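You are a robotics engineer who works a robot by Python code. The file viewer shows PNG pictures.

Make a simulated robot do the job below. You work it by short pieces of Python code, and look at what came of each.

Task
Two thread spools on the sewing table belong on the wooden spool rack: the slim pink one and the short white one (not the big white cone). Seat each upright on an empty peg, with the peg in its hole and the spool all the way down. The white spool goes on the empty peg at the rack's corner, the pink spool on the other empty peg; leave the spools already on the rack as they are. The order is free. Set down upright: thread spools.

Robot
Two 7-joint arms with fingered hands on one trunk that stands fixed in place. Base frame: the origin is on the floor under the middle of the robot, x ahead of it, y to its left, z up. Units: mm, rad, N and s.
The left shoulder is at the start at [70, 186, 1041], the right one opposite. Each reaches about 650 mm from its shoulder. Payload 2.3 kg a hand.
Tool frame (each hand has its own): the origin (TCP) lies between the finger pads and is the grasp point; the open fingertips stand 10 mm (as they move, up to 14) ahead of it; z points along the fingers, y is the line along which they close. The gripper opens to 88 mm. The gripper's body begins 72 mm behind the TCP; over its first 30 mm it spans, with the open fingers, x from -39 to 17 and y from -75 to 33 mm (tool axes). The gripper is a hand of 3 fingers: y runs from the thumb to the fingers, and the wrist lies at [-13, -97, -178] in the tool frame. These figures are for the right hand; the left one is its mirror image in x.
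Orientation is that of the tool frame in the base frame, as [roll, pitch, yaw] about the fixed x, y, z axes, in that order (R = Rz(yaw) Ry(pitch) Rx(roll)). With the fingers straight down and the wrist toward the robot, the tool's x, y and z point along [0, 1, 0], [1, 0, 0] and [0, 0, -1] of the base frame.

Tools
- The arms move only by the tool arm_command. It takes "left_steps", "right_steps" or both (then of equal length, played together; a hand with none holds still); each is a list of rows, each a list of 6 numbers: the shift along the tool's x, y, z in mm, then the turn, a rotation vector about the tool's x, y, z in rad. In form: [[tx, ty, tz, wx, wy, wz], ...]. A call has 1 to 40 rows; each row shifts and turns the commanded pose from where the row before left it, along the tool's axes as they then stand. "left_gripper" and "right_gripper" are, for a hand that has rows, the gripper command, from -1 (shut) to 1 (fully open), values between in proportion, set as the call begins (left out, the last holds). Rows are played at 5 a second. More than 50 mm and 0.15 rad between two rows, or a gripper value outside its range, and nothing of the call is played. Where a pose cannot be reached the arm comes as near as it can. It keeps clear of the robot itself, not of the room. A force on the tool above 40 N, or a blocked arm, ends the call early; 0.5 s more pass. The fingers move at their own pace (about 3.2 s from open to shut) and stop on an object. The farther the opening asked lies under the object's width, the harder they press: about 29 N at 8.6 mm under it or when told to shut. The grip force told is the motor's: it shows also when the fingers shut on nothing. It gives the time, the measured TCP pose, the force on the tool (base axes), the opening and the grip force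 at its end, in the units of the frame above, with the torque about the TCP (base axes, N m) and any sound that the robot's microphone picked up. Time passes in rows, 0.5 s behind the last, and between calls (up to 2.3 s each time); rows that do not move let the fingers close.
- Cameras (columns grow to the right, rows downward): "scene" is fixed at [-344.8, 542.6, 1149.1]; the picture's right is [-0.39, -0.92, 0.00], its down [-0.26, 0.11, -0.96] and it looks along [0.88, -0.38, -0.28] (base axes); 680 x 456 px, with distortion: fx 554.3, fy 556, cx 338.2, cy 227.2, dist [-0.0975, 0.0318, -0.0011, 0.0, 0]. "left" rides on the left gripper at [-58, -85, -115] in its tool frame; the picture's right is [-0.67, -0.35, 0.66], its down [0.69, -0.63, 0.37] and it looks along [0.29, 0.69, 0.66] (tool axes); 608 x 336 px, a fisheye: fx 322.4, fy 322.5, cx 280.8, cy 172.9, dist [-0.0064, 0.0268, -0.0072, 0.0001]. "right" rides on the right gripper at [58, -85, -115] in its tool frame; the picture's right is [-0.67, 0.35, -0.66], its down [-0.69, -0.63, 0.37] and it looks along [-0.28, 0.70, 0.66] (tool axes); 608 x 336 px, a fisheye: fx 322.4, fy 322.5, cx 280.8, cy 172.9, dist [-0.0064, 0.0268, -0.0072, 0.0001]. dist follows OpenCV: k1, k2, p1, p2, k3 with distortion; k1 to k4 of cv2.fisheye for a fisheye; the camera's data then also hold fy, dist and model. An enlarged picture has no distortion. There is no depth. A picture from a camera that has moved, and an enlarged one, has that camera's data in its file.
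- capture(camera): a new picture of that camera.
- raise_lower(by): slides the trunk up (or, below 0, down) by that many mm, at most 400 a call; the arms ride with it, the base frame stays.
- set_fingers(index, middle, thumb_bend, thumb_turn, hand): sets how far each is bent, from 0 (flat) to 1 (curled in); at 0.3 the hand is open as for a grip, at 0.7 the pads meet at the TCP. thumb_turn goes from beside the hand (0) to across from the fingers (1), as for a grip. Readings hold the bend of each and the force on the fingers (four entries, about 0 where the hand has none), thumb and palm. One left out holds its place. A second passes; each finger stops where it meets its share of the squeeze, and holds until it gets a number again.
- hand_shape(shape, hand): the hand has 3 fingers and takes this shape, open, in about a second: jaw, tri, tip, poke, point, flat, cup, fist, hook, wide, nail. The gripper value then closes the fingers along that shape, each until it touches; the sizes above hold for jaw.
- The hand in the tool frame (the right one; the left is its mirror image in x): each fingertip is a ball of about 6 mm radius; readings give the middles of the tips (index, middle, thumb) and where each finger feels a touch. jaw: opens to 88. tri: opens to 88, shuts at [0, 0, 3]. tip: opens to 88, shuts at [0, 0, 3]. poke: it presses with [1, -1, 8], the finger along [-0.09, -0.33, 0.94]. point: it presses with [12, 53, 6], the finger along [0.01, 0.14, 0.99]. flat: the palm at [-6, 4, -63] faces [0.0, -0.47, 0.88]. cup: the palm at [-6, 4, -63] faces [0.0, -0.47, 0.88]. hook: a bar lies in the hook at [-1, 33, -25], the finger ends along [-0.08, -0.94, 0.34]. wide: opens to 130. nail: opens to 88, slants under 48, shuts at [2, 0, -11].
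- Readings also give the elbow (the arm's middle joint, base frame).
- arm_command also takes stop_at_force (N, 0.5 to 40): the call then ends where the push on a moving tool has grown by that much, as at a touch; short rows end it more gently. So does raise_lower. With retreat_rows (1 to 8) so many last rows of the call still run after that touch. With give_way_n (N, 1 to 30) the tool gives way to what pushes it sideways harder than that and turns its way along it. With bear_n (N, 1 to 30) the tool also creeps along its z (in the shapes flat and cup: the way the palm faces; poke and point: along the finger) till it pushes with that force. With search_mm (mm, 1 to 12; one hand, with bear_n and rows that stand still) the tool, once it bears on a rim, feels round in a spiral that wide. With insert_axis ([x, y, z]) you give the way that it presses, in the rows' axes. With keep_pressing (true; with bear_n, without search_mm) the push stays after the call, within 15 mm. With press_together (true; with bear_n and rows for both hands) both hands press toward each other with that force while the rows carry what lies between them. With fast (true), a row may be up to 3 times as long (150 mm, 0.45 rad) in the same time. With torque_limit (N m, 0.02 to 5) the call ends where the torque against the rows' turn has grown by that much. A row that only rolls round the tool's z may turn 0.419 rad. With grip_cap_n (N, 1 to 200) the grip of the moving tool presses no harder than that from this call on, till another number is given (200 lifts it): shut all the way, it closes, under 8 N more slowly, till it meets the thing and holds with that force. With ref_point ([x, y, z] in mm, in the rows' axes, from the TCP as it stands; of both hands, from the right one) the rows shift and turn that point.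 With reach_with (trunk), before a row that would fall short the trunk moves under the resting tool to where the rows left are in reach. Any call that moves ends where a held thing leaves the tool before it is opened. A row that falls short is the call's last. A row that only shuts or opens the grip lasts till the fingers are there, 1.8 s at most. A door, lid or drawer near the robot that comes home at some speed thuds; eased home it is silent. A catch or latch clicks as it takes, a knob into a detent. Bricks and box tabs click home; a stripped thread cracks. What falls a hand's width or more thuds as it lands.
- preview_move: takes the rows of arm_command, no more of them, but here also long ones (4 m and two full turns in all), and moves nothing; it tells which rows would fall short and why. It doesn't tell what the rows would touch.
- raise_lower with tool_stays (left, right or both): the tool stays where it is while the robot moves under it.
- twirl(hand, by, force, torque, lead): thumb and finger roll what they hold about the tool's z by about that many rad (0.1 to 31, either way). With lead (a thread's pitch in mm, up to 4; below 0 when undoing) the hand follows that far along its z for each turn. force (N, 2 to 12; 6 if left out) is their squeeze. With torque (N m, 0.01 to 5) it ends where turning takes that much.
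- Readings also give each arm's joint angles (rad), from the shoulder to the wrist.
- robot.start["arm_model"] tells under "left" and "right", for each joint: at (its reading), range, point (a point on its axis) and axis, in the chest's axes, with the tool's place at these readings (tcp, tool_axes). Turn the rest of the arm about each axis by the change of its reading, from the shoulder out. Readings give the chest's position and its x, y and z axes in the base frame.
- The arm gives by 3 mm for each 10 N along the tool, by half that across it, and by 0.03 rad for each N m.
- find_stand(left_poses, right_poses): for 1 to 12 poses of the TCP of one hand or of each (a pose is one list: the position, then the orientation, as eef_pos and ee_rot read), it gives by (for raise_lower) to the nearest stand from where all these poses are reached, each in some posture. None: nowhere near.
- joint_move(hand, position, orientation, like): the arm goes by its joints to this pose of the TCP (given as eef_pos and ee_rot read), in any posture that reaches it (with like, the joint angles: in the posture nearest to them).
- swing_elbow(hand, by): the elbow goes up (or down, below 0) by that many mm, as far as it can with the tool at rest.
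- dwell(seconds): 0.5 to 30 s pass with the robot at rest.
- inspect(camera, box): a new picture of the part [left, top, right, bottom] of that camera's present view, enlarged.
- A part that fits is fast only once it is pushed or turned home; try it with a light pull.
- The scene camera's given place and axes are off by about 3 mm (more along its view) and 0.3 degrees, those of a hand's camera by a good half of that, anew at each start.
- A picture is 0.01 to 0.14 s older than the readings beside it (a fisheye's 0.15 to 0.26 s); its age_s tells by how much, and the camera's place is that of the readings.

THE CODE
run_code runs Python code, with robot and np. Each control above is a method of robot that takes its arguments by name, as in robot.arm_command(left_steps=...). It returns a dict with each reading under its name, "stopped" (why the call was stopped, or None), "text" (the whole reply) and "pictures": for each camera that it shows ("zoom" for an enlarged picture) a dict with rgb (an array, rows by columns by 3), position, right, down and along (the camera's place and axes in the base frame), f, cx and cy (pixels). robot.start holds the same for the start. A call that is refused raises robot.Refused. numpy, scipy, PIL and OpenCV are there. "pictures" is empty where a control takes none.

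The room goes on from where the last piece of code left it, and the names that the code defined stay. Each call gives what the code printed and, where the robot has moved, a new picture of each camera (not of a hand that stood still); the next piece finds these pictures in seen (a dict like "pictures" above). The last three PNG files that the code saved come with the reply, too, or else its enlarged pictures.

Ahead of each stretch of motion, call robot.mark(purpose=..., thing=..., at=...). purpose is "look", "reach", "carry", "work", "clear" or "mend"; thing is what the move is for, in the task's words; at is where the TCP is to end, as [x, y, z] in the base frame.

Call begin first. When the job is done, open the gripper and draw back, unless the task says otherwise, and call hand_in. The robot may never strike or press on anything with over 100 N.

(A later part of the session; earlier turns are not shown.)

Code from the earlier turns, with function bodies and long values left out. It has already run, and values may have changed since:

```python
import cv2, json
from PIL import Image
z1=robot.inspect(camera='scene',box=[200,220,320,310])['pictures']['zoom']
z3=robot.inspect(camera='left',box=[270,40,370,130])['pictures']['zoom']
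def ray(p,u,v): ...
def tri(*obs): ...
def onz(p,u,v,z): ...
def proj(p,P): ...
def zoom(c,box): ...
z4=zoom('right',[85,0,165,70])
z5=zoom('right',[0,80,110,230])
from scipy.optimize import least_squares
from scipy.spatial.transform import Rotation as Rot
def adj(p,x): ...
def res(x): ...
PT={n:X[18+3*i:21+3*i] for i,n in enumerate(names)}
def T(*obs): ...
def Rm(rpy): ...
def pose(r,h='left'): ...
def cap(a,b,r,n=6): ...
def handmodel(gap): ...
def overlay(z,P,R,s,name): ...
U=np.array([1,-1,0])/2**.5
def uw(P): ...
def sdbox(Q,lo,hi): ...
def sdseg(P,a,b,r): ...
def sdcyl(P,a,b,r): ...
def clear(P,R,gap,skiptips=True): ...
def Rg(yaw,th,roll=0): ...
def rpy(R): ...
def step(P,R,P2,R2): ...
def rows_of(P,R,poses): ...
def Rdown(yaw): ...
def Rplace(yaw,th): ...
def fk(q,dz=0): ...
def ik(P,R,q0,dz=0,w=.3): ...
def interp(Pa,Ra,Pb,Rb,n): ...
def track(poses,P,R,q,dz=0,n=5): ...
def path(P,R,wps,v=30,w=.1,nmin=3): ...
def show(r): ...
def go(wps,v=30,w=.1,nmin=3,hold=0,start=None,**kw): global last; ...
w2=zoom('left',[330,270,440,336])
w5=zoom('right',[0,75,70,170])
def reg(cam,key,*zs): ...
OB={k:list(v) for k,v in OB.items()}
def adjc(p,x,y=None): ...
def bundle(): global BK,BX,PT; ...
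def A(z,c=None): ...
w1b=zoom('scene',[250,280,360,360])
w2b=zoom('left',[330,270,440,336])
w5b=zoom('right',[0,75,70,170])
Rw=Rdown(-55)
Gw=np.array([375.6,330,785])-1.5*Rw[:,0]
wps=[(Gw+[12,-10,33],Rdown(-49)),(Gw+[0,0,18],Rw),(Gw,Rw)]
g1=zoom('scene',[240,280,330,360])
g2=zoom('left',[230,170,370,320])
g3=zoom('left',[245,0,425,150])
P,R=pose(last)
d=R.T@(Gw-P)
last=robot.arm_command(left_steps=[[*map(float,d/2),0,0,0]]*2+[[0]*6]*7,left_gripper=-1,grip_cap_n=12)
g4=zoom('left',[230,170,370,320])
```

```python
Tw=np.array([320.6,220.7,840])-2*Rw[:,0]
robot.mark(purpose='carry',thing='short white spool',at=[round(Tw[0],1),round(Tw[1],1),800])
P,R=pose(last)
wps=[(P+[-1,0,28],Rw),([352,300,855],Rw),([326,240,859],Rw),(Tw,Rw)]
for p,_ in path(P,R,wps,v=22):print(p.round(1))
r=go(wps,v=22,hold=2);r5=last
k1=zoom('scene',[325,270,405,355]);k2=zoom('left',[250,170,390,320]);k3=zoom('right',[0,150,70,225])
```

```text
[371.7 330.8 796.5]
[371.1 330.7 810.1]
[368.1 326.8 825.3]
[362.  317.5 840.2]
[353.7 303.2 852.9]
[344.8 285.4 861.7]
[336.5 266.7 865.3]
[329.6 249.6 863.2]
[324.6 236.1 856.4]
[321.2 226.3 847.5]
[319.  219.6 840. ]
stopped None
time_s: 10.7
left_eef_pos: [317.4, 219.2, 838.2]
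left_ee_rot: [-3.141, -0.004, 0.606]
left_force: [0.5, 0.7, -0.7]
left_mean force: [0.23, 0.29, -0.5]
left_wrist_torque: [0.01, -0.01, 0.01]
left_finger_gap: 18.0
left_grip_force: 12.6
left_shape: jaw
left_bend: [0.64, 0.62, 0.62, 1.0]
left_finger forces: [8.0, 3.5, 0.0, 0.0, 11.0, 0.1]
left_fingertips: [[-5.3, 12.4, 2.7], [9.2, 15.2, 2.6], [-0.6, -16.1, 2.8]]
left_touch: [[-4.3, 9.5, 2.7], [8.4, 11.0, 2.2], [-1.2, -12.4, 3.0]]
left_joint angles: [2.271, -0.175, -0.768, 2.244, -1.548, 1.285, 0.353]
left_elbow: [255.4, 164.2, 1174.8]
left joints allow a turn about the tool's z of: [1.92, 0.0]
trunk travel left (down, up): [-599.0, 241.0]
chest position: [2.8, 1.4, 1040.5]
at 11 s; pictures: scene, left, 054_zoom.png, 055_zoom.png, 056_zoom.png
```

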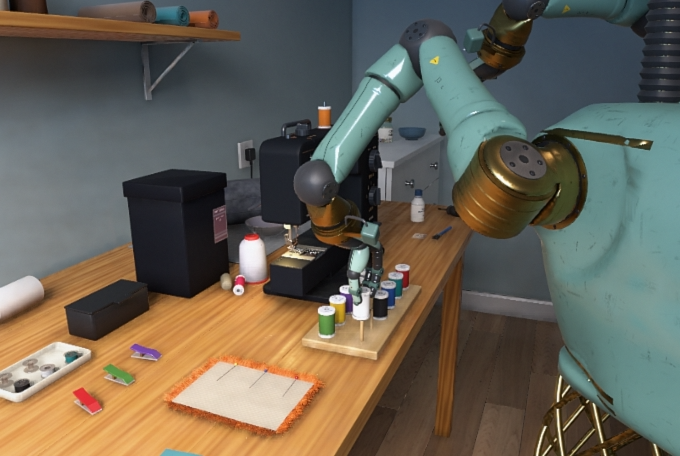

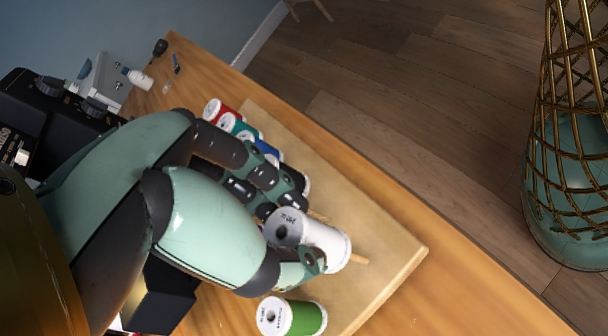

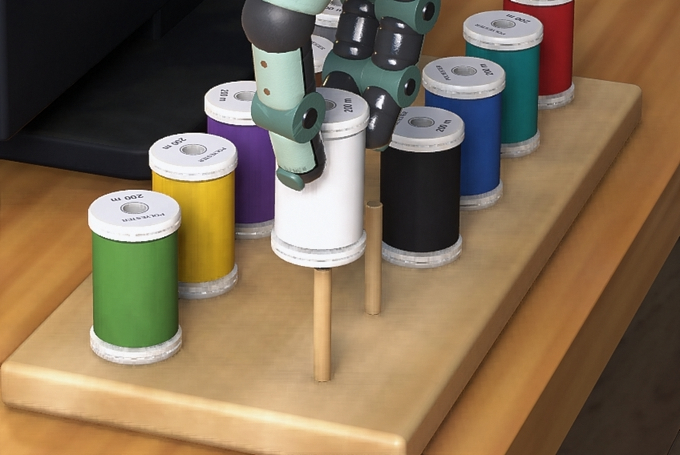

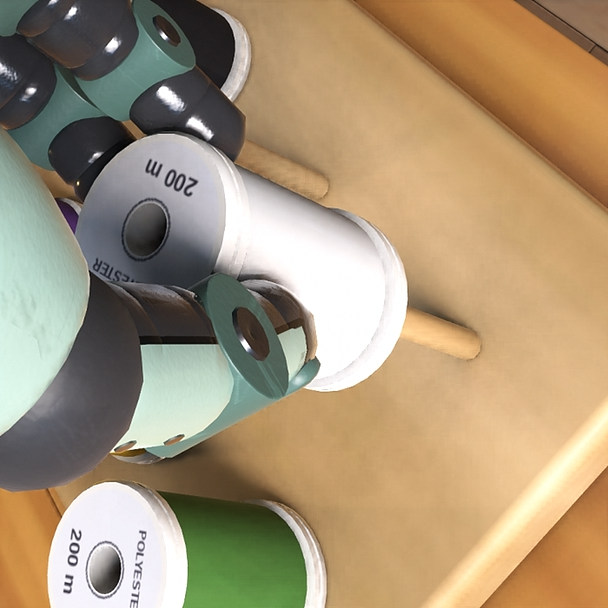

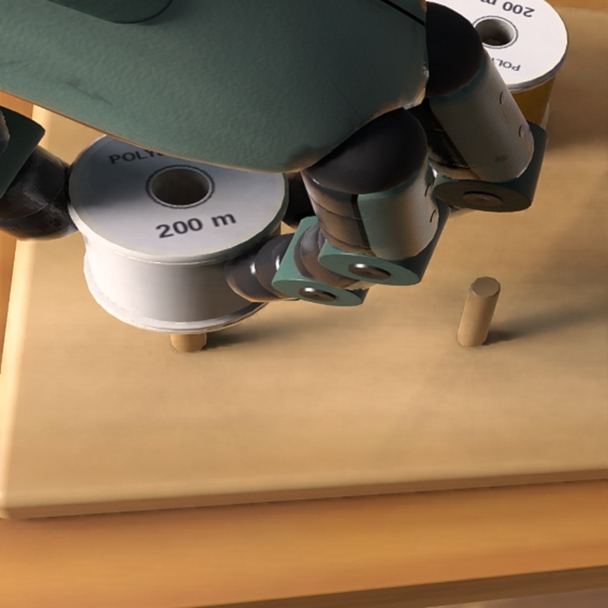

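```python
reg(0,None,k1,g1);reg(1,'L3',g2,g3);reg(1,'L5',k2);reg(2,'R5',k3)
OB['white2']+=[(g2,252.5,222)]
OB['green']+=[(g3,188.5,357.5),(k1,134.5,208),(k2,105,570)]
OB['yellow']+=[(g3,75,296),(k1,193.5,149),(k3,495,32)]
OB['black']+=[(g3,138,43),(k1,422,122)]
OB['peg1']+=[(g3,430,99)];OB['peg2']+=[(g3,271,82),(k1,373.5,204),(k3,485.5,287)]
OB['wtop']=[(k2,146,230),(k3,180.5,186),(k1,320.5,105)]
bundle()
for n in ('wtop','green','peg1','peg2'):print(n,[(proj(A(z),PT[n])[0]-[u,v]).round(1).tolist() for z,u,v in OB[n]])
def circ(c,ax,r,n=90):
    ax=np.array(ax,float);ax/=np.linalg.norm(ax);e1=np.cross(ax,[.3,.9,.1]);e1/=np.linalg.norm(e1);e2=np.cross(ax,e1)
    t=np.linspace(0,2*np.pi,n)[:,None];return np.array(c)+r*(np.cos(t)*e1+np.sin(t)*e2)
def cdist(z,c,ax,r,pts):
    uv=proj(z,circ(c,ax,r,200)).astype(np.float32)
    return [cv2.pointPolygonTest(uv,(float(u),float(v)),True) for u,v in pts]
E=[(A(k1),[(271.5,245),(366.5,245),(319,267.5),(290,263),(348,263)]),(A(k2),[(408,290),(330,391),(385,362),(395,245)]),(A(k3),[(84,270),(185,334),(115,314),(250,319)])]
s=least_squares(lambda x:np.concatenate([cdist(z,x[:3],[0,0,1],x[3],p) for z,p in E]),[320,220,803,13],diff_step=1e-4)
print(s.x.round(2),s.fun.round(1))
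```

```text
[[ 1.5049 -2.622   0.3735  0.0015 -0.0021  0.0027]
 [ 0.4563  0.596   2.9905  0.0023  0.0001  0.0021]
 [ 0.7477  0.0959 -0.4241  0.0019 -0.0011  0.0004]
 [ 0.0938  0.3681 -0.3697  0.0005  0.001   0.001 ]
 [-0.1944 -0.3448  0.073  -0.001   0.0003 -0.0004]
 [-0.0299 -0.1974 -0.0602 -0.0004 -0.     -0.0001]
 [-0.2039  0.762   0.1364  0.0009 -0.0003 -0.0003]
 [ 0.3219 -0.4998  0.1095 -0.0011 -0.0012 -0.0013]
 [-0.0711 -0.1197  0.0381  0.0003  0.      0.0002]
 [ 0.0911  0.0636  0.0596  0.0003 -0.0004  0.0001]
 [-0.0468  0.0174  0.0151  0.0001 -0.0001  0.0002]
 [ 0.034  -0.0051 -0.0651 -0.0001  0.0001  0.0001]] ['L0', 'L1', 'L2', 'L3', 'L5', 'R0', 'R1', 'R2', 'R5'] 0.44322259378239837
white [418.8 294.5 793.8] [0.9 0.7 1.5]
green [359.  260.2 807.2] [0.7 0.6 1.4]
yellow [390.  229.1 807.3] [0.8 0.7 1.4]
purple [421.  198.  807.3] [0.9 0.7 1.5]
black [381.7 158.4 807.1] [0.8 0.7 1.4]
peg1 [319.6 220.7 799. ] [0.7 0.7 1.4]
peg2 [350.5 189.7 799.1] [0.7 0.7 1.4]
peg1b [319.3 220.7 765.8] [0.7 0.7 1.5]
peg2b [350.5 189.6 765.5] [0.8 0.7 1.5]
pink [593.5 340.1 760.6] [1.4 0.9 1.8]
beige [623.7 355.7 761.2] [1.5 0.9 1.8]
bedc [521.3 298.3 830.5] [1.1 0.8 1.5]
screw [548.9 252.1 831.2] [1.2 0.8 1.6]
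button [532.  213.2 923.1] [1.5 0.8 1.5]
white2 [374.2 329.4 793.3] [0.7 0.7 1.4]
scr [417.2 320.  751.6] [0.9 0.7 1.7]
wtop [321.2 220.8 846.1] [0.7 0.7 1.3]
wtop [[0.3, 0.4], [0.2, -0.1], [0.6, -0.6]]
green [[-1.0, 0.3], [-0.3, 0.7], [0.0, -0.1], [0.1, 0.2], [0.1, 0.0], [-0.1, -0.2], [-0.2, -0.3], [0.3, 0.2], [-0.3, -0.0], [-0.6, -0.9]]
peg1 [[0.3, 0.1], [0.3, -0.6], [-0.2, 0.4], [0.1, -0.3], [-0.1, -0.2], [0.6, 0.0]]
peg2 [[0.0, -0.3], [0.5, -0.0], [-0.9, -0.7], [-0.1, 0.2], [0.5, 0.2], [0.5, -0.2], [0.3, 0.3], [-0.0, -0.3]]
[321.36 220.99 804.63  13.01] [ 0.3 -0.1 -1.  -1.1 -0.4  0.7  1.1  0.6 -0.2 -2.4  0.1  1.9 -0.7]
at 11 s; pictures: none, as the robot has not moved
```

```python
def rel(ds,**kw):
    global last
    P,R=pose(last)
    last=robot.arm_command(left_steps=[[*map(float,R.T@np.array(d,float)),0,0,0] for d in ds],**kw);show(last);return last
r=rel([[-1,-.1,-1.8],[-.7,-.1,-1.7]])
k4=zoom('scene',[325,270,405,355]);k5=zoom('left',[250,170,390,320]);k6=zoom('right',[0,150,70,225])
for z,c in((k4,0),(k6,2)):print(proj(A(z,c),[[319.6,220.7,842.6],[319.6,220.7,801],PT['peg2']]))
```

```text
stopped None
time_s: 11.3
left_eef_pos: [317.4, 219.4, 836.3]
left_ee_rot: [-3.141, -0.002, 0.606]
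left_force: [0.1, 0.2, -0.5]
left_wrist_torque: [0.02, -0.02, 0.02]
left_finger_gap: 18.0
left_grip_force: 12.0
left_shape: jaw
left_bend: [0.64, 0.62, 0.62, 1.0]
left_finger forces: [8.1, 3.6, 0.1, 0.0, 10.8, 0.0]
left_fingertips: [[-5.3, 12.4, 2.7], [9.2, 15.2, 2.6], [-0.6, -16.1, 2.8]]
left_touch: [[-4.0, 10.1, 2.8], [8.0, 10.9, 3.4], [0.0, -10.8, 3.3]]
left_joint angles: [2.262, -0.168, -0.766, 2.248, -1.541, 1.283, 0.337]
left_elbow: [256.1, 165.2, 1173.3]
left joints allow a turn about the tool's z of: [1.745, 0.0]
trunk travel left (down, up): [-599.0, 241.0]
chest position: [2.8, 1.4, 1040.5]
[[323.82882976 118.6934002 ]
 [322.48999138 260.17686159]
 [373.78239765 204.31474549]]
[[170.94329201 200.5388783 ]
 [182.35502989 282.29850684]
 [485.11964356 287.14222482]]
at 11 s; pictures: scene, 059_zoom.png, 060_zoom.png, 061_zoom.png
```

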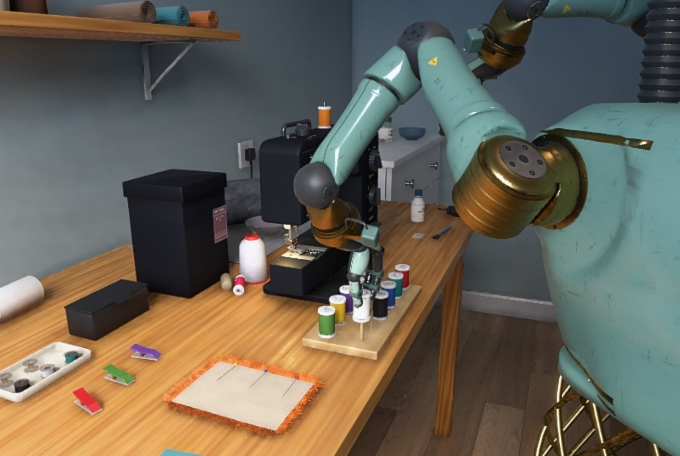

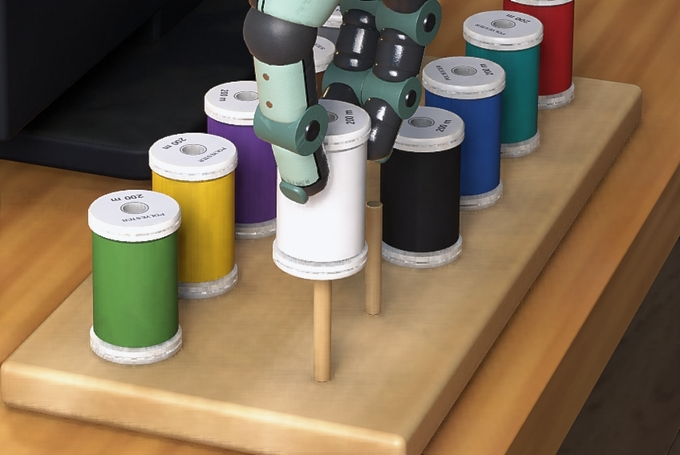

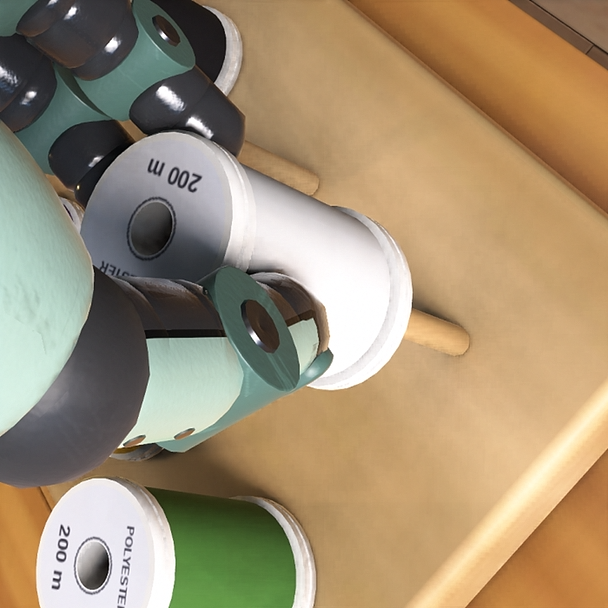

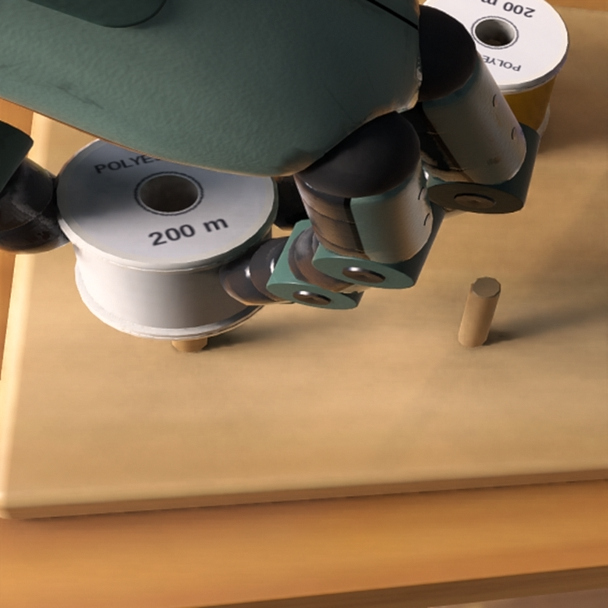

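```python
r=rel([[-.4,-.6,-.7],[0,0,-1.3],[0,0,-1.5],[0,0,-2],[0,0,-3]]+[[0,0,-4.5]]*5+[[0,0,-2],[0,0,-1.5],[0,0,-1],[0,0,-1],[0,0,-1]],stop_at_force=3)
k7=zoom('scene',[325,280,405,365]);k8=zoom('right',[0,150,70,225])
```

```text
stopped stopped in row 15 (left hand): the force on the tool changed by as much as was asked; the commanded pose now lies on the row's line, as far along as the tool got
time_s: 15.1
left_eef_pos: [316.5, 218.9, 799.4]
left_ee_rot: [-3.141, -0.002, 0.606]
left_force: [-0.5, 0.3, 0.9]
left_wrist_torque: [0.01, -0.01, -0.03]
left_finger_gap: 18.0
left_grip_force: 12.3
left_shape: jaw
left_bend: [0.64, 0.62, 0.62, 1.0]
left_finger forces: [8.0, 4.3, 0.0, 0.1, 11.5, 0.1]
left_fingertips: [[-5.3, 12.4, 2.7], [9.2, 15.2, 2.6], [0.3, -15.8, 2.4]]
left_touch: [[-3.8, 10.7, 3.5], [8.3, 11.2, 3.9], [0.8, -12.2, 3.7]]
left_joint angles: [2.135, -0.108, -0.695, 2.215, -1.422, 1.246, 0.227]
left_elbow: [270.7, 173.5, 1148.5]
left joints allow a turn about the tool's z of: [1.745, -0.698]
trunk travel left (down, up): [-599.0, 241.0]
chest position: [2.7, 1.3, 1040.5]
stopped in row 15 (left hand): the force on the tool changed by as much as was asked; the commanded pose now lies on the row's line, as far along as the tool got
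at 15 s; pictures: scene, left, 064_zoom.png, 065_zoom.png
```

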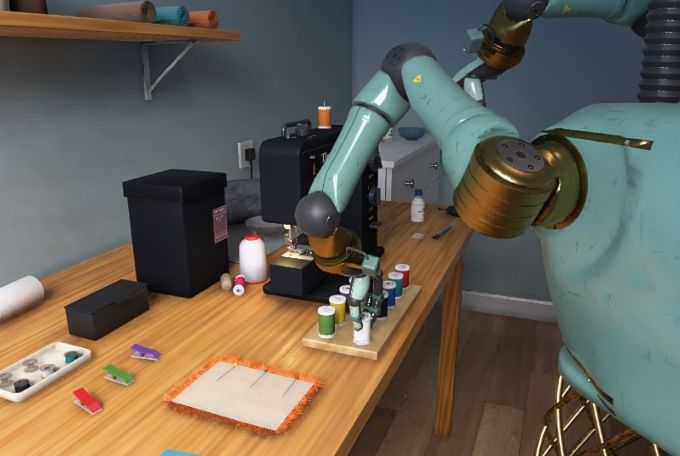

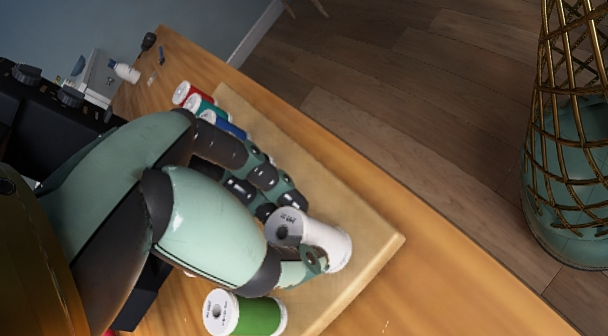

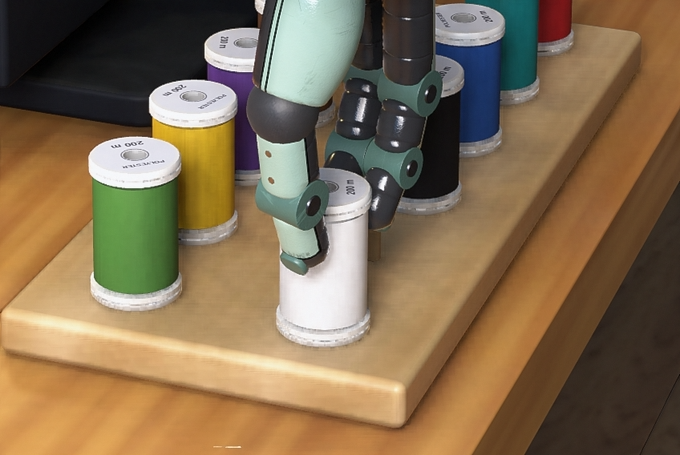

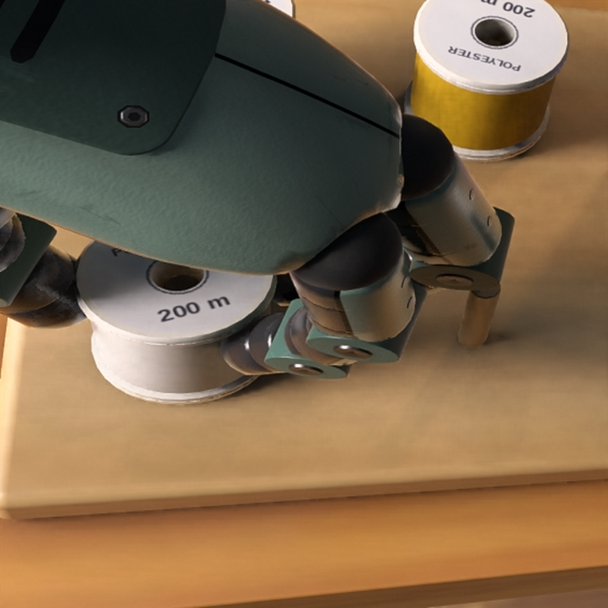

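```python
PN=PT['pink'].copy()
PF=np.mean([onz(A(z),u,v,PN[2]) for z,u,v in ((z3,238,352),(z1,243,298),(z4,372,333))],0)
a=(PF-PN)/np.linalg.norm(PF-PN);nn=np.array([-a[1],a[0],0]);yawp=np.degrees(np.arctan2(a[1],a[0]));print(PN,PF,np.linalg.norm(PF-PN),yawp)
def drawspool(z,c,ax,L,r,name=None,col=(0,255,0)):
    im=np.ascontiguousarray(z['rgb'].copy())
    for cc,rr in((c,r),(c,3.5),(c+ax*L,r)):
        cv2.polylines(im,[(proj(z,circ(cc,ax,rr))*16).astype(np.int32)],True,col,1,cv2.LINE_AA,4)
    if name:Image.fromarray(im).save(name)
    return im
ims=[drawspool(A(z1),PN,a,57,10.3)[250:400,130:330],drawspool(A(z3),PN,a,57,10.3)[320:520,120:320],drawspool(A(z4),PN,a,57,10.3)[200:400,160:400]]
ims=[cv2.resize(i,(int(i.shape[1]*500/i.shape[0]),500),interpolation=cv2.INTER_CUBIC) for i in ims]
Image.fromarray(np.hstack(ims)).save('a.png')
TZ=751
BOX={'bed':([156,518,779],[420,581,831.5]),'head':([184,529,896],[300,609,1060]),'box':([127,727,750],[263,858,960]),
'base':([200,480,750],[560,633,767]),'needle':([200,535,830],[260,592,900]),'table':([-600,320,600],[900,1100,TZ]),
'rack':([46,349,750],[313,470,766])}
CYL={'beige':(PT['beige'],PT['beige']+[42,-7.4,0],11.5),'cone':([667,293,751],[667,293,841],32)}
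for i in range(6):
    c=PT['green']+U*43.9*i;CYL['b%d'%i]=([c[0],c[1],765],[c[0],c[1],807.3],13.5)
for i in (0,2,3,4,5):
    c=PT['peg1']+U*43.9*i;CYL['f%d'%i]=([c[0],c[1],765],[c[0],c[1],807.3],13.5)
print('beige',(PT['beige']-PN)@a,(PT['beige']-PN)@nn)
for th in(25,30,35):
  for psi in(0,-4,-8):
    for roll in (0,-6,-12):
      Rq=Rg(yawp+psi,th,roll);Gq=PN+a*8+[0,0,6.5+roll*.24]
      o=np.array([[-5,23,3],[9,23,3],[0,-23,3],[-5,13,3],[9,13,3],[0,-14,3]])@Rq.T+Gq-PN
      print(th,psi,roll,[(k,v[0]) for k,v in clear(Gq,Rq,34)[:6]],'tips al',(o[:3]@a).round(0),'h',o[:,2].round(1))
```

```text
[593.53529223 340.13564524 760.62528209] [647.3 323.1 760.6] 56.39909263149669 -17.58109335793951
beige 24.020981000071323 23.925656181679503
25 0 0 [('table', 5), ('base', 6), ('bed', 10), ('beige', 16), ('head', 20), ('b0', 26)] tips al [13.  7. 11.] h [ 9.8 -2.9  5.2  9.8 -2.9  5.2]
25 0 -6 [('base', 5), ('table', 7), ('bed', 9), ('beige', 16), ('b0', 18), ('b1', 22)] tips al [13.  7. 11.] h [10.7 -1.9  1.4  9.7 -3.   2.3]
25 0 -12 [('bed', 2), ('base', 4), ('table', 5), ('b0', 13), ('rack', 15), ('b1', 16)] tips al [13.  7. 11.] h [11.6 -0.8 -2.4  9.5 -2.9 -0.5]
25 -4 0 [('table', 5), ('base', 8), ('beige', 14), ('bed', 17), ('head', 27), ('box', 29)] tips al [14.  9.  9.] h [ 9.8 -2.9  5.2  9.8 -2.9  5.2]
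25 -4 -6 [('base', 7), ('table', 7), ('beige', 14), ('bed', 16), ('b0', 23), ('head', 31)] tips al [14.  9.  9.] h [10.7 -1.9  1.4  9.7 -3.   2.3]
25 -4 -12 [('bed', 2), ('table', 5), ('base', 6), ('beige', 15), ('b0', 17), ('rack', 19)] tips al [14.  9.  9.] h [11.6 -0.8 -2.4  9.5 -2.9 -0.5]
25 -8 0 [('table', 5), ('base', 10), ('beige', 12), ('bed', 24), ('box', 26), ('head', 35)] tips al [16. 10.  7.] h [ 9.8 -2.9  5.2  9.8 -2.9  5.2]
25 -8 -6 [('table', 7), ('base', 9), ('beige', 13), ('bed', 19), ('box', 28), ('b0', 31)] tips al [16. 10.  8.] h [10.7 -1.9  1.4  9.7 -3.   2.3]
25 -8 -12 [('table', 5), ('bed', 6), ('base', 8), ('beige', 13), ('rack', 24), ('b0', 25)] tips al [16. 10.  8.] h [11.6 -0.8 -2.4  9.5 -2.9 -0.5]
30 0 0 [('base', 6), ('table', 6), ('bed', 7), ('head', 9), ('beige', 15), ('needle', 21)] tips al [13.  6. 11.] h [ 9.3 -2.8  5.   9.3 -2.8  5. ]
30 0 -6 [('base', 4), ('bed', 5), ('table', 8), ('head', 13), ('needle', 16), ('beige', 16)] tips al [13.  6. 11.] h [10.3 -1.8  1.2  9.2 -2.8  2.1]
30 0 -12 [('bed', 3), ('base', 4), ('table', 8), ('needle', 12), ('b1', 15), ('beige', 16)] tips al [13.  6. 11.] h [11.2 -0.7 -2.6  9.1 -2.8 -0.8]
30 -4 0 [('table', 6), ('base', 8), ('beige', 13), ('bed', 14), ('head', 16), ('box', 28)] tips al [15.  8.  9.] h [ 9.3 -2.8  5.   9.3 -2.8  5. ]
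30 -4 -6 [('base', 6), ('table', 8), ('bed', 12), ('beige', 14), ('head', 19), ('needle', 25)] tips al [15.  8.  9.] h [10.3 -1.8  1.2  9.2 -2.8  2.1]
30 -4 -12 [('base', 6), ('table', 8), ('bed', 9), ('beige', 14), ('b0', 20), ('needle', 21)] tips al [15.  8.  9.] h [11.2 -0.7 -2.6  9.1 -2.8 -0.8]
30 -8 0 [('table', 6), ('base', 10), ('beige', 11), ('bed', 20), ('head', 24), ('box', 25)] tips al [16.  9.  7.] h [ 9.3 -2.8  5.   9.3 -2.8  5. ]
30 -8 -6 [('base', 8), ('table', 8), ('beige', 12), ('bed', 18), ('head', 26), ('box', 28)] tips al [16.  9.  7.] h [10.3 -1.8  1.2  9.2 -2.8  2.1]
30 -8 -12 [('base', 8), ('table', 8), ('bed', 9), ('beige', 13), ('b0', 26), ('needle', 30)] tips al [16. 10.  7.] h [11.2 -0.7 -2.6  9.1 -2.8 -0.8]
35 0 0 [('head', -2), ('bed', 3), ('base', 6), ('table', 8), ('needle', 12), ('beige', 15)] tips al [13.  5. 10.] h [ 8.9 -2.6  4.8  8.9 -2.6  4.8]
35 0 -6 [('bed', 0), ('head', 4), ('base', 4), ('needle', 6), ('table', 9), ('beige', 15)] tips al [13.  5. 10.] h [ 9.8 -1.6  0.9  8.8 -2.6  1.9]
35 0 -12 [('bed', -2), ('needle', 2), ('base', 3), ('table', 8), ('head', 16), ('beige', 16)] tips al [13.  5. 10.] h [10.7 -0.5 -2.8  8.6 -2.6 -1. ]
35 -4 0 [('head', 5), ('base', 8), ('table', 8), ('bed', 9), ('beige', 13), ('needle', 20)] tips al [15.  7.  9.] h [ 8.9 -2.6  4.8  8.9 -2.6  4.8]
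35 -4 -6 [('base', 6), ('bed', 7), ('head', 8), ('table', 9), ('beige', 13), ('needle', 15)] tips al [15.  7.  9.] h [ 9.8 -1.6  0.9  8.8 -2.6  1.9]
35 -4 -12 [('bed', 5), ('base', 5), ('table', 8), ('needle', 11), ('beige', 14), ('head', 17)] tips al [15.  7.  9.] h [10.7 -0.5 -2.8  8.6 -2.6 -1. ]
35 -8 0 [('table', 8), ('base', 10), ('beige', 11), ('head', 12), ('bed', 15), ('box', 24)] tips al [16.  9.  7.] h [ 8.9 -2.6  4.8  8.9 -2.6  4.8]
35 -8 -6 [('base', 8), ('table', 9), ('beige', 11), ('bed', 13), ('head', 14), ('needle', 23)] tips al [16.  9.  7.] h [ 9.8 -1.6  0.9  8.8 -2.6  1.9]
35 -8 -12 [('base', 7), ('table', 8), ('bed', 12), ('beige', 12), ('needle', 20), ('head', 22)] tips al [16.  9.  7.] h [10.7 -0.5 -2.8  8.6 -2.6 -1. ]
at 15 s; pictures: a.png
```

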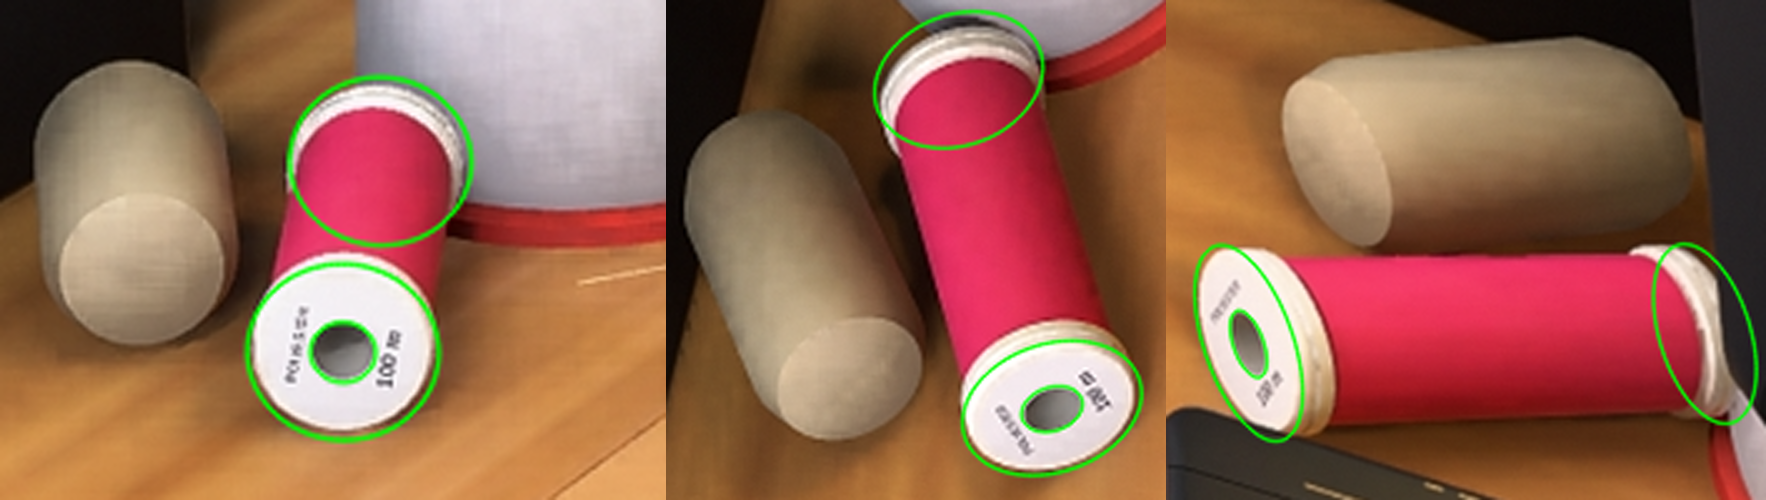

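```python
Rgp=Rg(yawp-7,29,-6);Gp=PN+a*8+[0,0,5.2]
def appr(d,yaw=-27,pit=17):
    yaw,pit=np.radians([yaw,pit]);return Gp-d*np.array([np.cos(yaw)*np.cos(pit),np.sin(yaw)*np.cos(pit),-np.sin(pit)])
for d in(0,15,30,50,75,100,130):print(d,appr(d).round(),[(k,v[0]) for k,v in clear(appr(d),Rgp,34)[:6]])
P,R=pose(last)
def slerp(Ra,Rb,t):return Ra@Rot.from_rotvec(Rot.from_matrix(Ra.T@Rb).as_rotvec()*t).as_matrix()
Pup=P+[0,0,30]
wps=[(Pup+[15,40,25],slerp(R,Rgp,.12)),([400,370,845],slerp(R,Rgp,.65)),([480,385,806],Rgp),(appr(60),Rgp)]
pp=path(Pup,R,wps,v=30,w=.11)
for p,r_ in pp:print(p.round(),[(k,v[0]) for k,v in clear(p,r_,34,False)[:3]])
rows=rows_of(P,R,[(Pup,R)]+pp);print(np.abs(np.linalg.norm(np.array(rows)[:,3:],axis=1)).max())
print(robot.preview_move(left_steps=rows+rows_of(*pp[-1],[(Gp,Rgp)]))['text'])
q=track(wps+[(Gp,Rgp)],P,R,np.array(last['left_joint angles']))
```

```text
0 [601. 338. 766.] [('base', 8), ('table', 8), ('beige', 13), ('bed', 17), ('head', 26), ('box', 29)]
15 [588. 344. 770.] [('table', 12), ('base', 22), ('bed', 24), ('beige', 28), ('b0', 31), ('box', 33)]
30 [576. 351. 775.] [('table', 17), ('bed', 29), ('b0', 33), ('base', 36), ('box', 38), ('beige', 42)]
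50 [559. 359. 780.] [('table', 23), ('bed', 32), ('b0', 40), ('box', 45), ('base', 55), ('rack', 55)]
75 [537. 370. 788.] [('table', 30), ('bed', 43), ('b0', 53), ('box', 59), ('rack', 65), ('base', 79)]
100 [516. 381. 795.] [('table', 37), ('bed', 59), ('b0', 70), ('rack', 71), ('box', 76), ('f0', 100)]
130 [490. 394. 804.] [('table', 46), ('bed', 83), ('rack', 84), ('b0', 86), ('box', 101), ('b1', 117)]
[319. 226. 834.] [('f0', 18), ('b0', 37), ('b1', 39)]
[322. 235. 840.] [('f0', 24), ('b0', 34), ('b1', 38)]
[326. 244. 846.] [('f0', 31), ('b0', 33), ('b1', 40)]
[330. 255. 852.] [('b0', 37), ('f0', 40), ('b1', 45)]
[334. 266. 858.] [('b0', 43), ('f0', 50), ('b1', 51)]
[339. 277. 862.] [('b0', 48), ('b1', 58), ('f0', 61)]
[344. 287. 866.] [('b0', 53), ('b1', 65), ('f0', 73)]
[350. 298. 868.] [('b0', 58), ('b1', 71), ('f0', 84)]
[356. 309. 869.] [('b0', 63), ('b1', 78), ('f0', 92)]
[362. 319. 868.] [('b0', 68), ('b1', 86), ('rack', 93)]
[368. 328. 867.] [('b0', 71), ('rack', 92), ('b1', 93)]
[374. 337. 864.] [('b0', 73), ('rack', 90), ('table', 96)]
[380. 346. 860.] [('b0', 76), ('rack', 89), ('table', 92)]
[386. 354. 856.] [('b0', 79), ('table', 88), ('rack', 88)]
[392. 361. 851.] [('b0', 82), ('table', 83), ('rack', 87)]
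[398. 368. 846.] [('table', 79), ('b0', 86), ('rack', 87)]
[404. 375. 842.] [('table', 75), ('rack', 87), ('b0', 89)]
[410. 380. 837.] [('table', 71), ('rack', 89), ('b0', 93)]
[417. 385. 833.] [('table', 68), ('rack', 91), ('b0', 98)]
[424. 388. 828.] [('table', 64), ('rack', 94), ('b0', 101)]
[434. 390. 824.] [('table', 60), ('rack', 97), ('b0', 103)]
[445. 391. 819.] [('table', 55), ('rack', 99), ('b0', 101)]
[459. 389. 814.] [('table', 49), ('bed', 91), ('b0', 91)]
[473. 387. 808.] [('table', 44), ('bed', 78), ('b0', 81)]
[490. 382. 803.] [('table', 38), ('bed', 65), ('b0', 74)]
[506. 378. 797.] [('table', 32), ('bed', 53), ('rack', 68)]
[523. 373. 792.] [('table', 27), ('bed', 44), ('b0', 60)]
[537. 368. 787.] [('table', 22), ('bed', 40), ('b0', 51)]
[550. 364. 783.] [('table', 18), ('bed', 35), ('b0', 45)]
0.13463500705508477
every row is in reach
left fingertips at the last pose, as now bent (base frame): [[611.0, 348.0, 771.0], [606.0, 354.0, 758.0], [597.0, 323.0, 763.0]]
[332. 259. 854.] [ 2.26  0.05 -0.87  2.1  -1.58  1.38  0.51] 0.0 elbow [ 256.  214. 1173.] wrist [ 262.  358. 1017.]
[400 370 845] [ 2.16  0.65 -0.71  1.8  -1.14  1.34  1.08] 0.0 elbow [ 224.  335. 1122.] wrist [227. 430. 932.]
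[480 385 806] [ 1.91  0.68 -0.16  1.69 -0.39  1.09  1.17] 0.0 elbow [ 242.  333. 1076.] wrist [290. 358. 871.]
[550. 364. 783.] [ 1.67  0.52  0.02  1.29 -0.23  0.87  1.18] 0.0 elbow [ 270.  299. 1037.] wrist [360. 336. 848.]
[601. 338. 766.] [ 1.45  0.37  0.1   0.86 -0.08  0.64  1.16] 0.0 elbow [279. 267. 992.] wrist [411. 310. 830.]
at 15 s; pictures: scene
```

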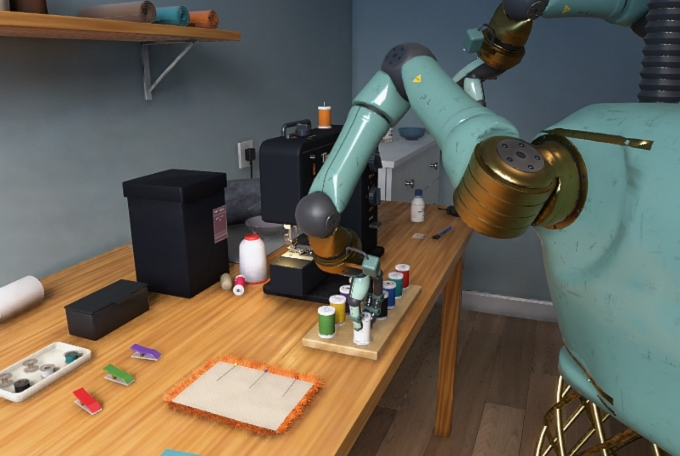

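```python
P,R=pose(last)
robot.mark(purpose='clear',thing='short white spool',at=(P+[0,0,30]).round(1).tolist())
r=rel([[0,0,0]]*4+[[0,0,6],[0,0,11],[0,0,13]],left_gripper=-0.21)
if r['stopped'] is None and r['left_finger_gap']>31:
    robot.mark(purpose='reach',thing='slim pink spool',at=Gp.round(1).tolist())
    r=go(wps,v=30,w=.11,hold=1);r6=last
    m1=zoom('scene',[190,220,320,330])
    print(proj(robot.capture(camera='left')['pictures']['left'],[PN,PF,PT['beige']]))
```

```text
stopped None
time_s: 17.8
left_eef_pos: [317.4, 219.4, 828.0]
left_ee_rot: [-3.141, -0.004, 0.606]
left_force: [0.1, 0.9, 0.3]
left_wrist_torque: [-0.01, -0.02, 0.0]
left_finger_gap: 32.6
left_grip_force: 0.0
left_shape: jaw
left_bend: [0.55, 0.55, 0.55, 1.0]
left_finger forces: [0.0, 0.0, 0.1, 0.0, 0.0, 0.0]
left_fingertips: [[-5.2, 22.8, 3.3], [9.0, 23.3, 3.4], [0.2, -23.5, 3.8]]
left_joint angles: [2.243, -0.155, -0.745, 2.246, -1.517, 1.267, 0.318]
left_elbow: [259.8, 165.8, 1171.4]
left joints allow a turn about the tool's z of: [1.745, -0.175]
trunk travel left (down, up): [-599.0, 241.0]
chest position: [2.6, 1.2, 1040.5]
stopped None
time_s: 24.1
left_eef_pos: [550.1, 365.4, 782.2]
left_ee_rot: [2.937, 1.058, 2.542]
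left_force: [0.1, 0.6, 0.5]
left_wrist_torque: [-0.01, -0.02, 0.01]
left_finger_gap: 32.6
left_grip_force: 0.0
left_shape: jaw
left_bend: [0.54, 0.55, 0.55, 1.0]
left_finger forces: [0.0, 0.0, 0.0, 0.1, 0.0, 0.0]
left_fingertips: [[-5.2, 22.8, 3.3], [9.0, 23.3, 3.4], [0.2, -23.5, 3.8]]
left_joint angles: [1.689, 0.562, 0.065, 1.339, -0.229, 0.894, 1.115]
left_elbow: [266.2, 305.8, 1043.8]
left joints allow a turn about the tool's z of: [1.047, -1.745]
trunk travel left (down, up): [-599.0, 241.0]
chest position: [5.4, 2.5, 1041.1]
[[361.7351981  257.37982527]
 [416.23847553 237.47552727]
 [365.22264335 224.06734955]]
at 24 s; pictures: scene, left, 071_zoom.png
```

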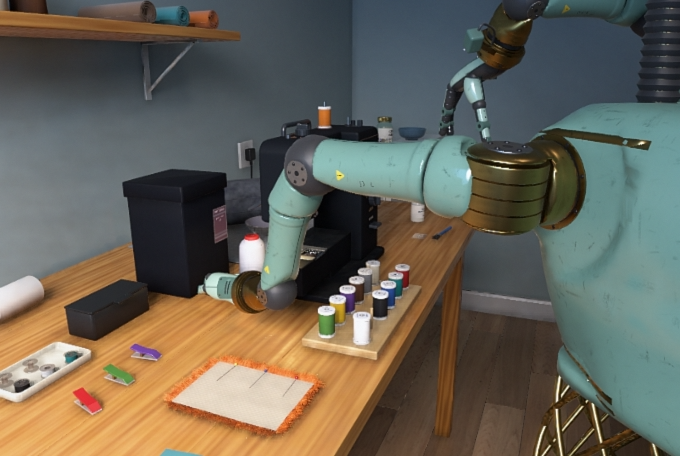

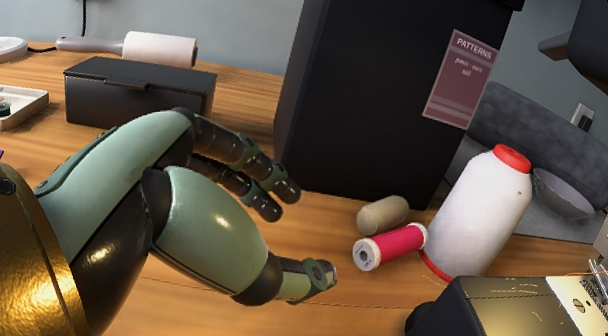

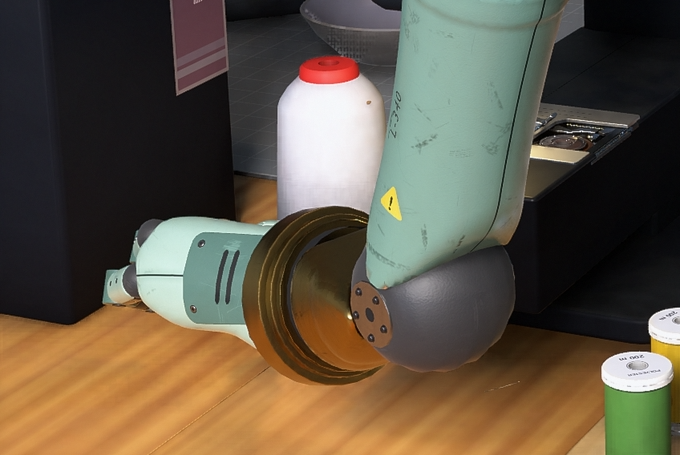

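```python
m2=zoom('left',[330,180,480,300]);m3=zoom('right',[0,0,170,130])
reg(1,'L6',m2);reg(2,'R6',m3);reg(0,None,m1)
Image.fromarray(m2['rgb']).save('a.png')
overlay(A(m3),*pose(last),handmodel(34),'b.png');overlay(A(m1),*pose(last),handmodel(34),'c.png')
print(proj(A(m2),[PN,PF,PT['beige'],PT['bedc']]))
```

```text
[[112.55516106 329.38253062]
 [307.57768886 269.18252157]
 [119.86322834 215.99994465]
 [481.91916817 451.15037868]]
at 24 s; pictures: a.png, b.png, c.png
```

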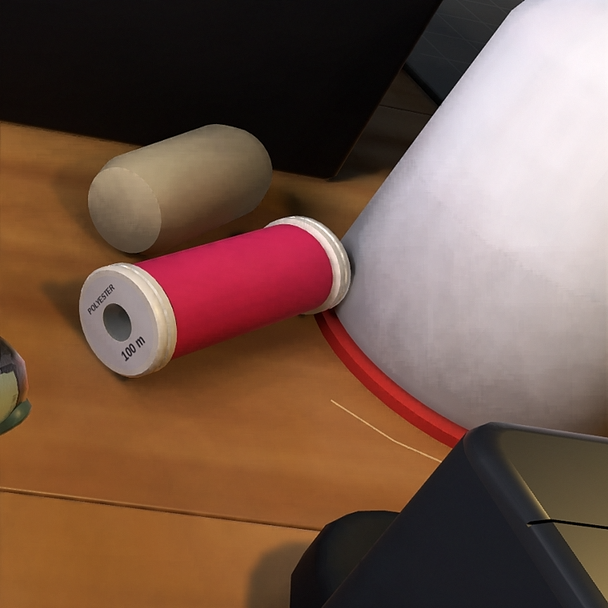

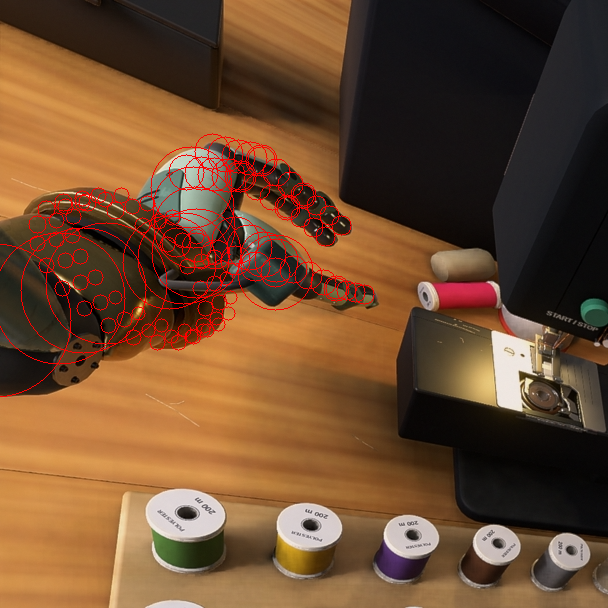

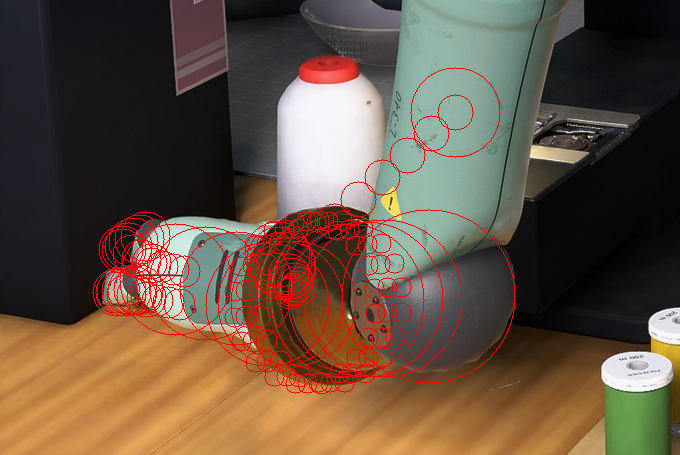

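```python
OB['pink']+=[(m2,116.5,322)];OB['beige']+=[(m2,124.5,210)]
OB['green']+=[(m3,186,512),(m1,637,366)];OB['yellow']+=[(m3,310,525)]
OB['scr2']=[(m2,332,401),(z3,329,361),(z1,303,334)]
bundle()
PN=PT['pink'].copy()
E=[(A(m2),[(298,216),(352,272),(322,314),(330,229)]),(A(z3),[(206,360),(238,331),(270,347)]),(A(z1),[(216,302),(243,276),(270,300)])]
def ff(x):
    ax=np.array([np.cos(x[0]),np.sin(x[0]),x[2]]);return np.concatenate([cdist(z,PN+ax*x[1],ax,10,p) for z,p in E])
s=least_squares(ff,[-.307,55,0.01],diff_step=1e-2);print(np.degrees(s.x[0]),s.x,s.fun.round(1))
print('raw L6',onz(A(m2,1),116.5,322,PN[2]))
```

```text
[[ 1.1697 -2.9932  0.0746  0.0019 -0.0022  0.0029]
 [-0.1056  0.6548  2.4674  0.0023 -0.0007  0.0021]
 [ 0.9899 -0.2564 -0.9945  0.0024 -0.0007  0.0007]
 [ 0.1336  0.3146 -0.374   0.0004  0.0008  0.001 ]
 [-0.1424 -0.3418  0.0995 -0.001   0.0002 -0.0004]
 [ 0.0206 -0.201  -0.0406 -0.0004 -0.0001 -0.0001]
 [-0.2398  0.786   0.122   0.001  -0.0002 -0.0004]
 [ 0.2811 -0.4794  0.082  -0.001  -0.001  -0.0013]
 [-0.0816 -0.0104 -0.0467 -0.0001  0.0003  0.0001]
 [-0.1031 -0.1013  0.0663  0.0005  0.      0.0001]
 [ 0.0825  0.0846  0.0661  0.0004 -0.0003  0.0002]
 [-0.0567  0.0379  0.0227  0.0002 -0.      0.0003]
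 [ 0.0338  0.0218 -0.0621  0.      0.0002  0.0001]
 [ 0.0636 -0.0749 -0.0087 -0.0004 -0.0003 -0.0002]] ['L0', 'L1', 'L2', 'L3', 'L5', 'L6', 'R0', 'R1', 'R2', 'R5', 'R6'] 0.4435828240953273
white [418.9 294.9 794.6] [0.8 0.4 1.1]
green [359.1 260.5 808. ] [0.6 0.3 1. ]
yellow [390.2 229.4 808. ] [0.7 0.4 1. ]
purple [421.2 198.4 808.1] [0.8 0.4 1.1]
black [381.9 158.7 807.8] [0.7 0.5 1. ]
peg1 [319.7 221.  799.7] [0.6 0.4 1. ]
peg2 [350.6 190.  799.9] [0.7 0.4 1. ]
peg1b [319.4 221.1 766.5] [0.7 0.4 1.1]
peg2b [350.7 190.  766.2] [0.7 0.4 1.2]
pink [593.8 340.6 761.5] [1.3 0.5 1.3]
beige [624.  356.1 762.1] [1.4 0.5 1.3]
bedc [521.5 298.7 831.3] [1.  0.4 1.1]
screw [549.2 252.5 832.1] [1.1 0.4 1.1]
button [532.2 213.6 924. ] [1.5 0.6 1.1]
white2 [374.3 329.8 794.1] [0.6 0.4 1. ]
scr [417.4 320.4 752.3] [0.8 0.5 1.3]
wtop [321.4 221.1 846.9] [0.6 0.4 1. ]
scr2 [624.  306.6 752.8] [1.8 0.5 1.6]
-17.495819125250144 [-0.30535965 54.83528296 -0.0031472 ] [ 0.  -0.1 -0.2 -0.4  0.3  0.3  0.4 -0.5  0.2 -0.5]
raw L6 [594.  340.6 761.5]
at 24 s; pictures: none, as the robot has not moved
```

```python
Gp=PN+a*8+[0,0,5.8]
robot.mark(purpose='reach',thing='slim pink spool',at=Gp.round(1).tolist())
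r=go([(appr(22,-23,20),Rgp),(Gp,Rgp)],v=7,hold=1,stop_at_force=4);r7=last
n1=zoom('left',[230,150,400,300]);n2=zoom('right',[70,0,150,70])
print(Gp,proj(A(n1,1),[PN,PT['beige']]))
```

```text
stopped None
time_s: 27.6
left_eef_pos: [600.1, 337.3, 767.8]
left_ee_rot: [2.927, 1.047, 2.515]
left_force: [0.5, -0.3, 0.1]
left_wrist_torque: [0.01, 0.01, 0.0]
left_finger_gap: 32.6
left_grip_force: 0.1
left_shape: jaw
left_bend: [0.55, 0.55, 0.55, 1.0]
left_finger forces: [0.0, 0.1, 0.0, 0.0, 0.0, 0.0]
left_fingertips: [[-5.2, 22.8, 3.3], [9.0, 23.3, 3.4], [0.2, -23.5, 3.8]]
left_joint angles: [1.503, 0.412, 0.147, 0.963, -0.11, 0.689, 1.093]
left_elbow: [280.3, 271.7, 1003.5]
left joints allow a turn about the tool's z of: [0.524, -1.222]
trunk travel left (down, up): [-599.0, 241.0]
chest position: [5.6, 2.3, 1041.1]
[601.43481095 338.16268411 767.28002355] [[172.98332773 343.14107643]
 [224.7465228  214.78687716]]
at 28 s; pictures: scene, left, 077_zoom.png, 078_zoom.png
```

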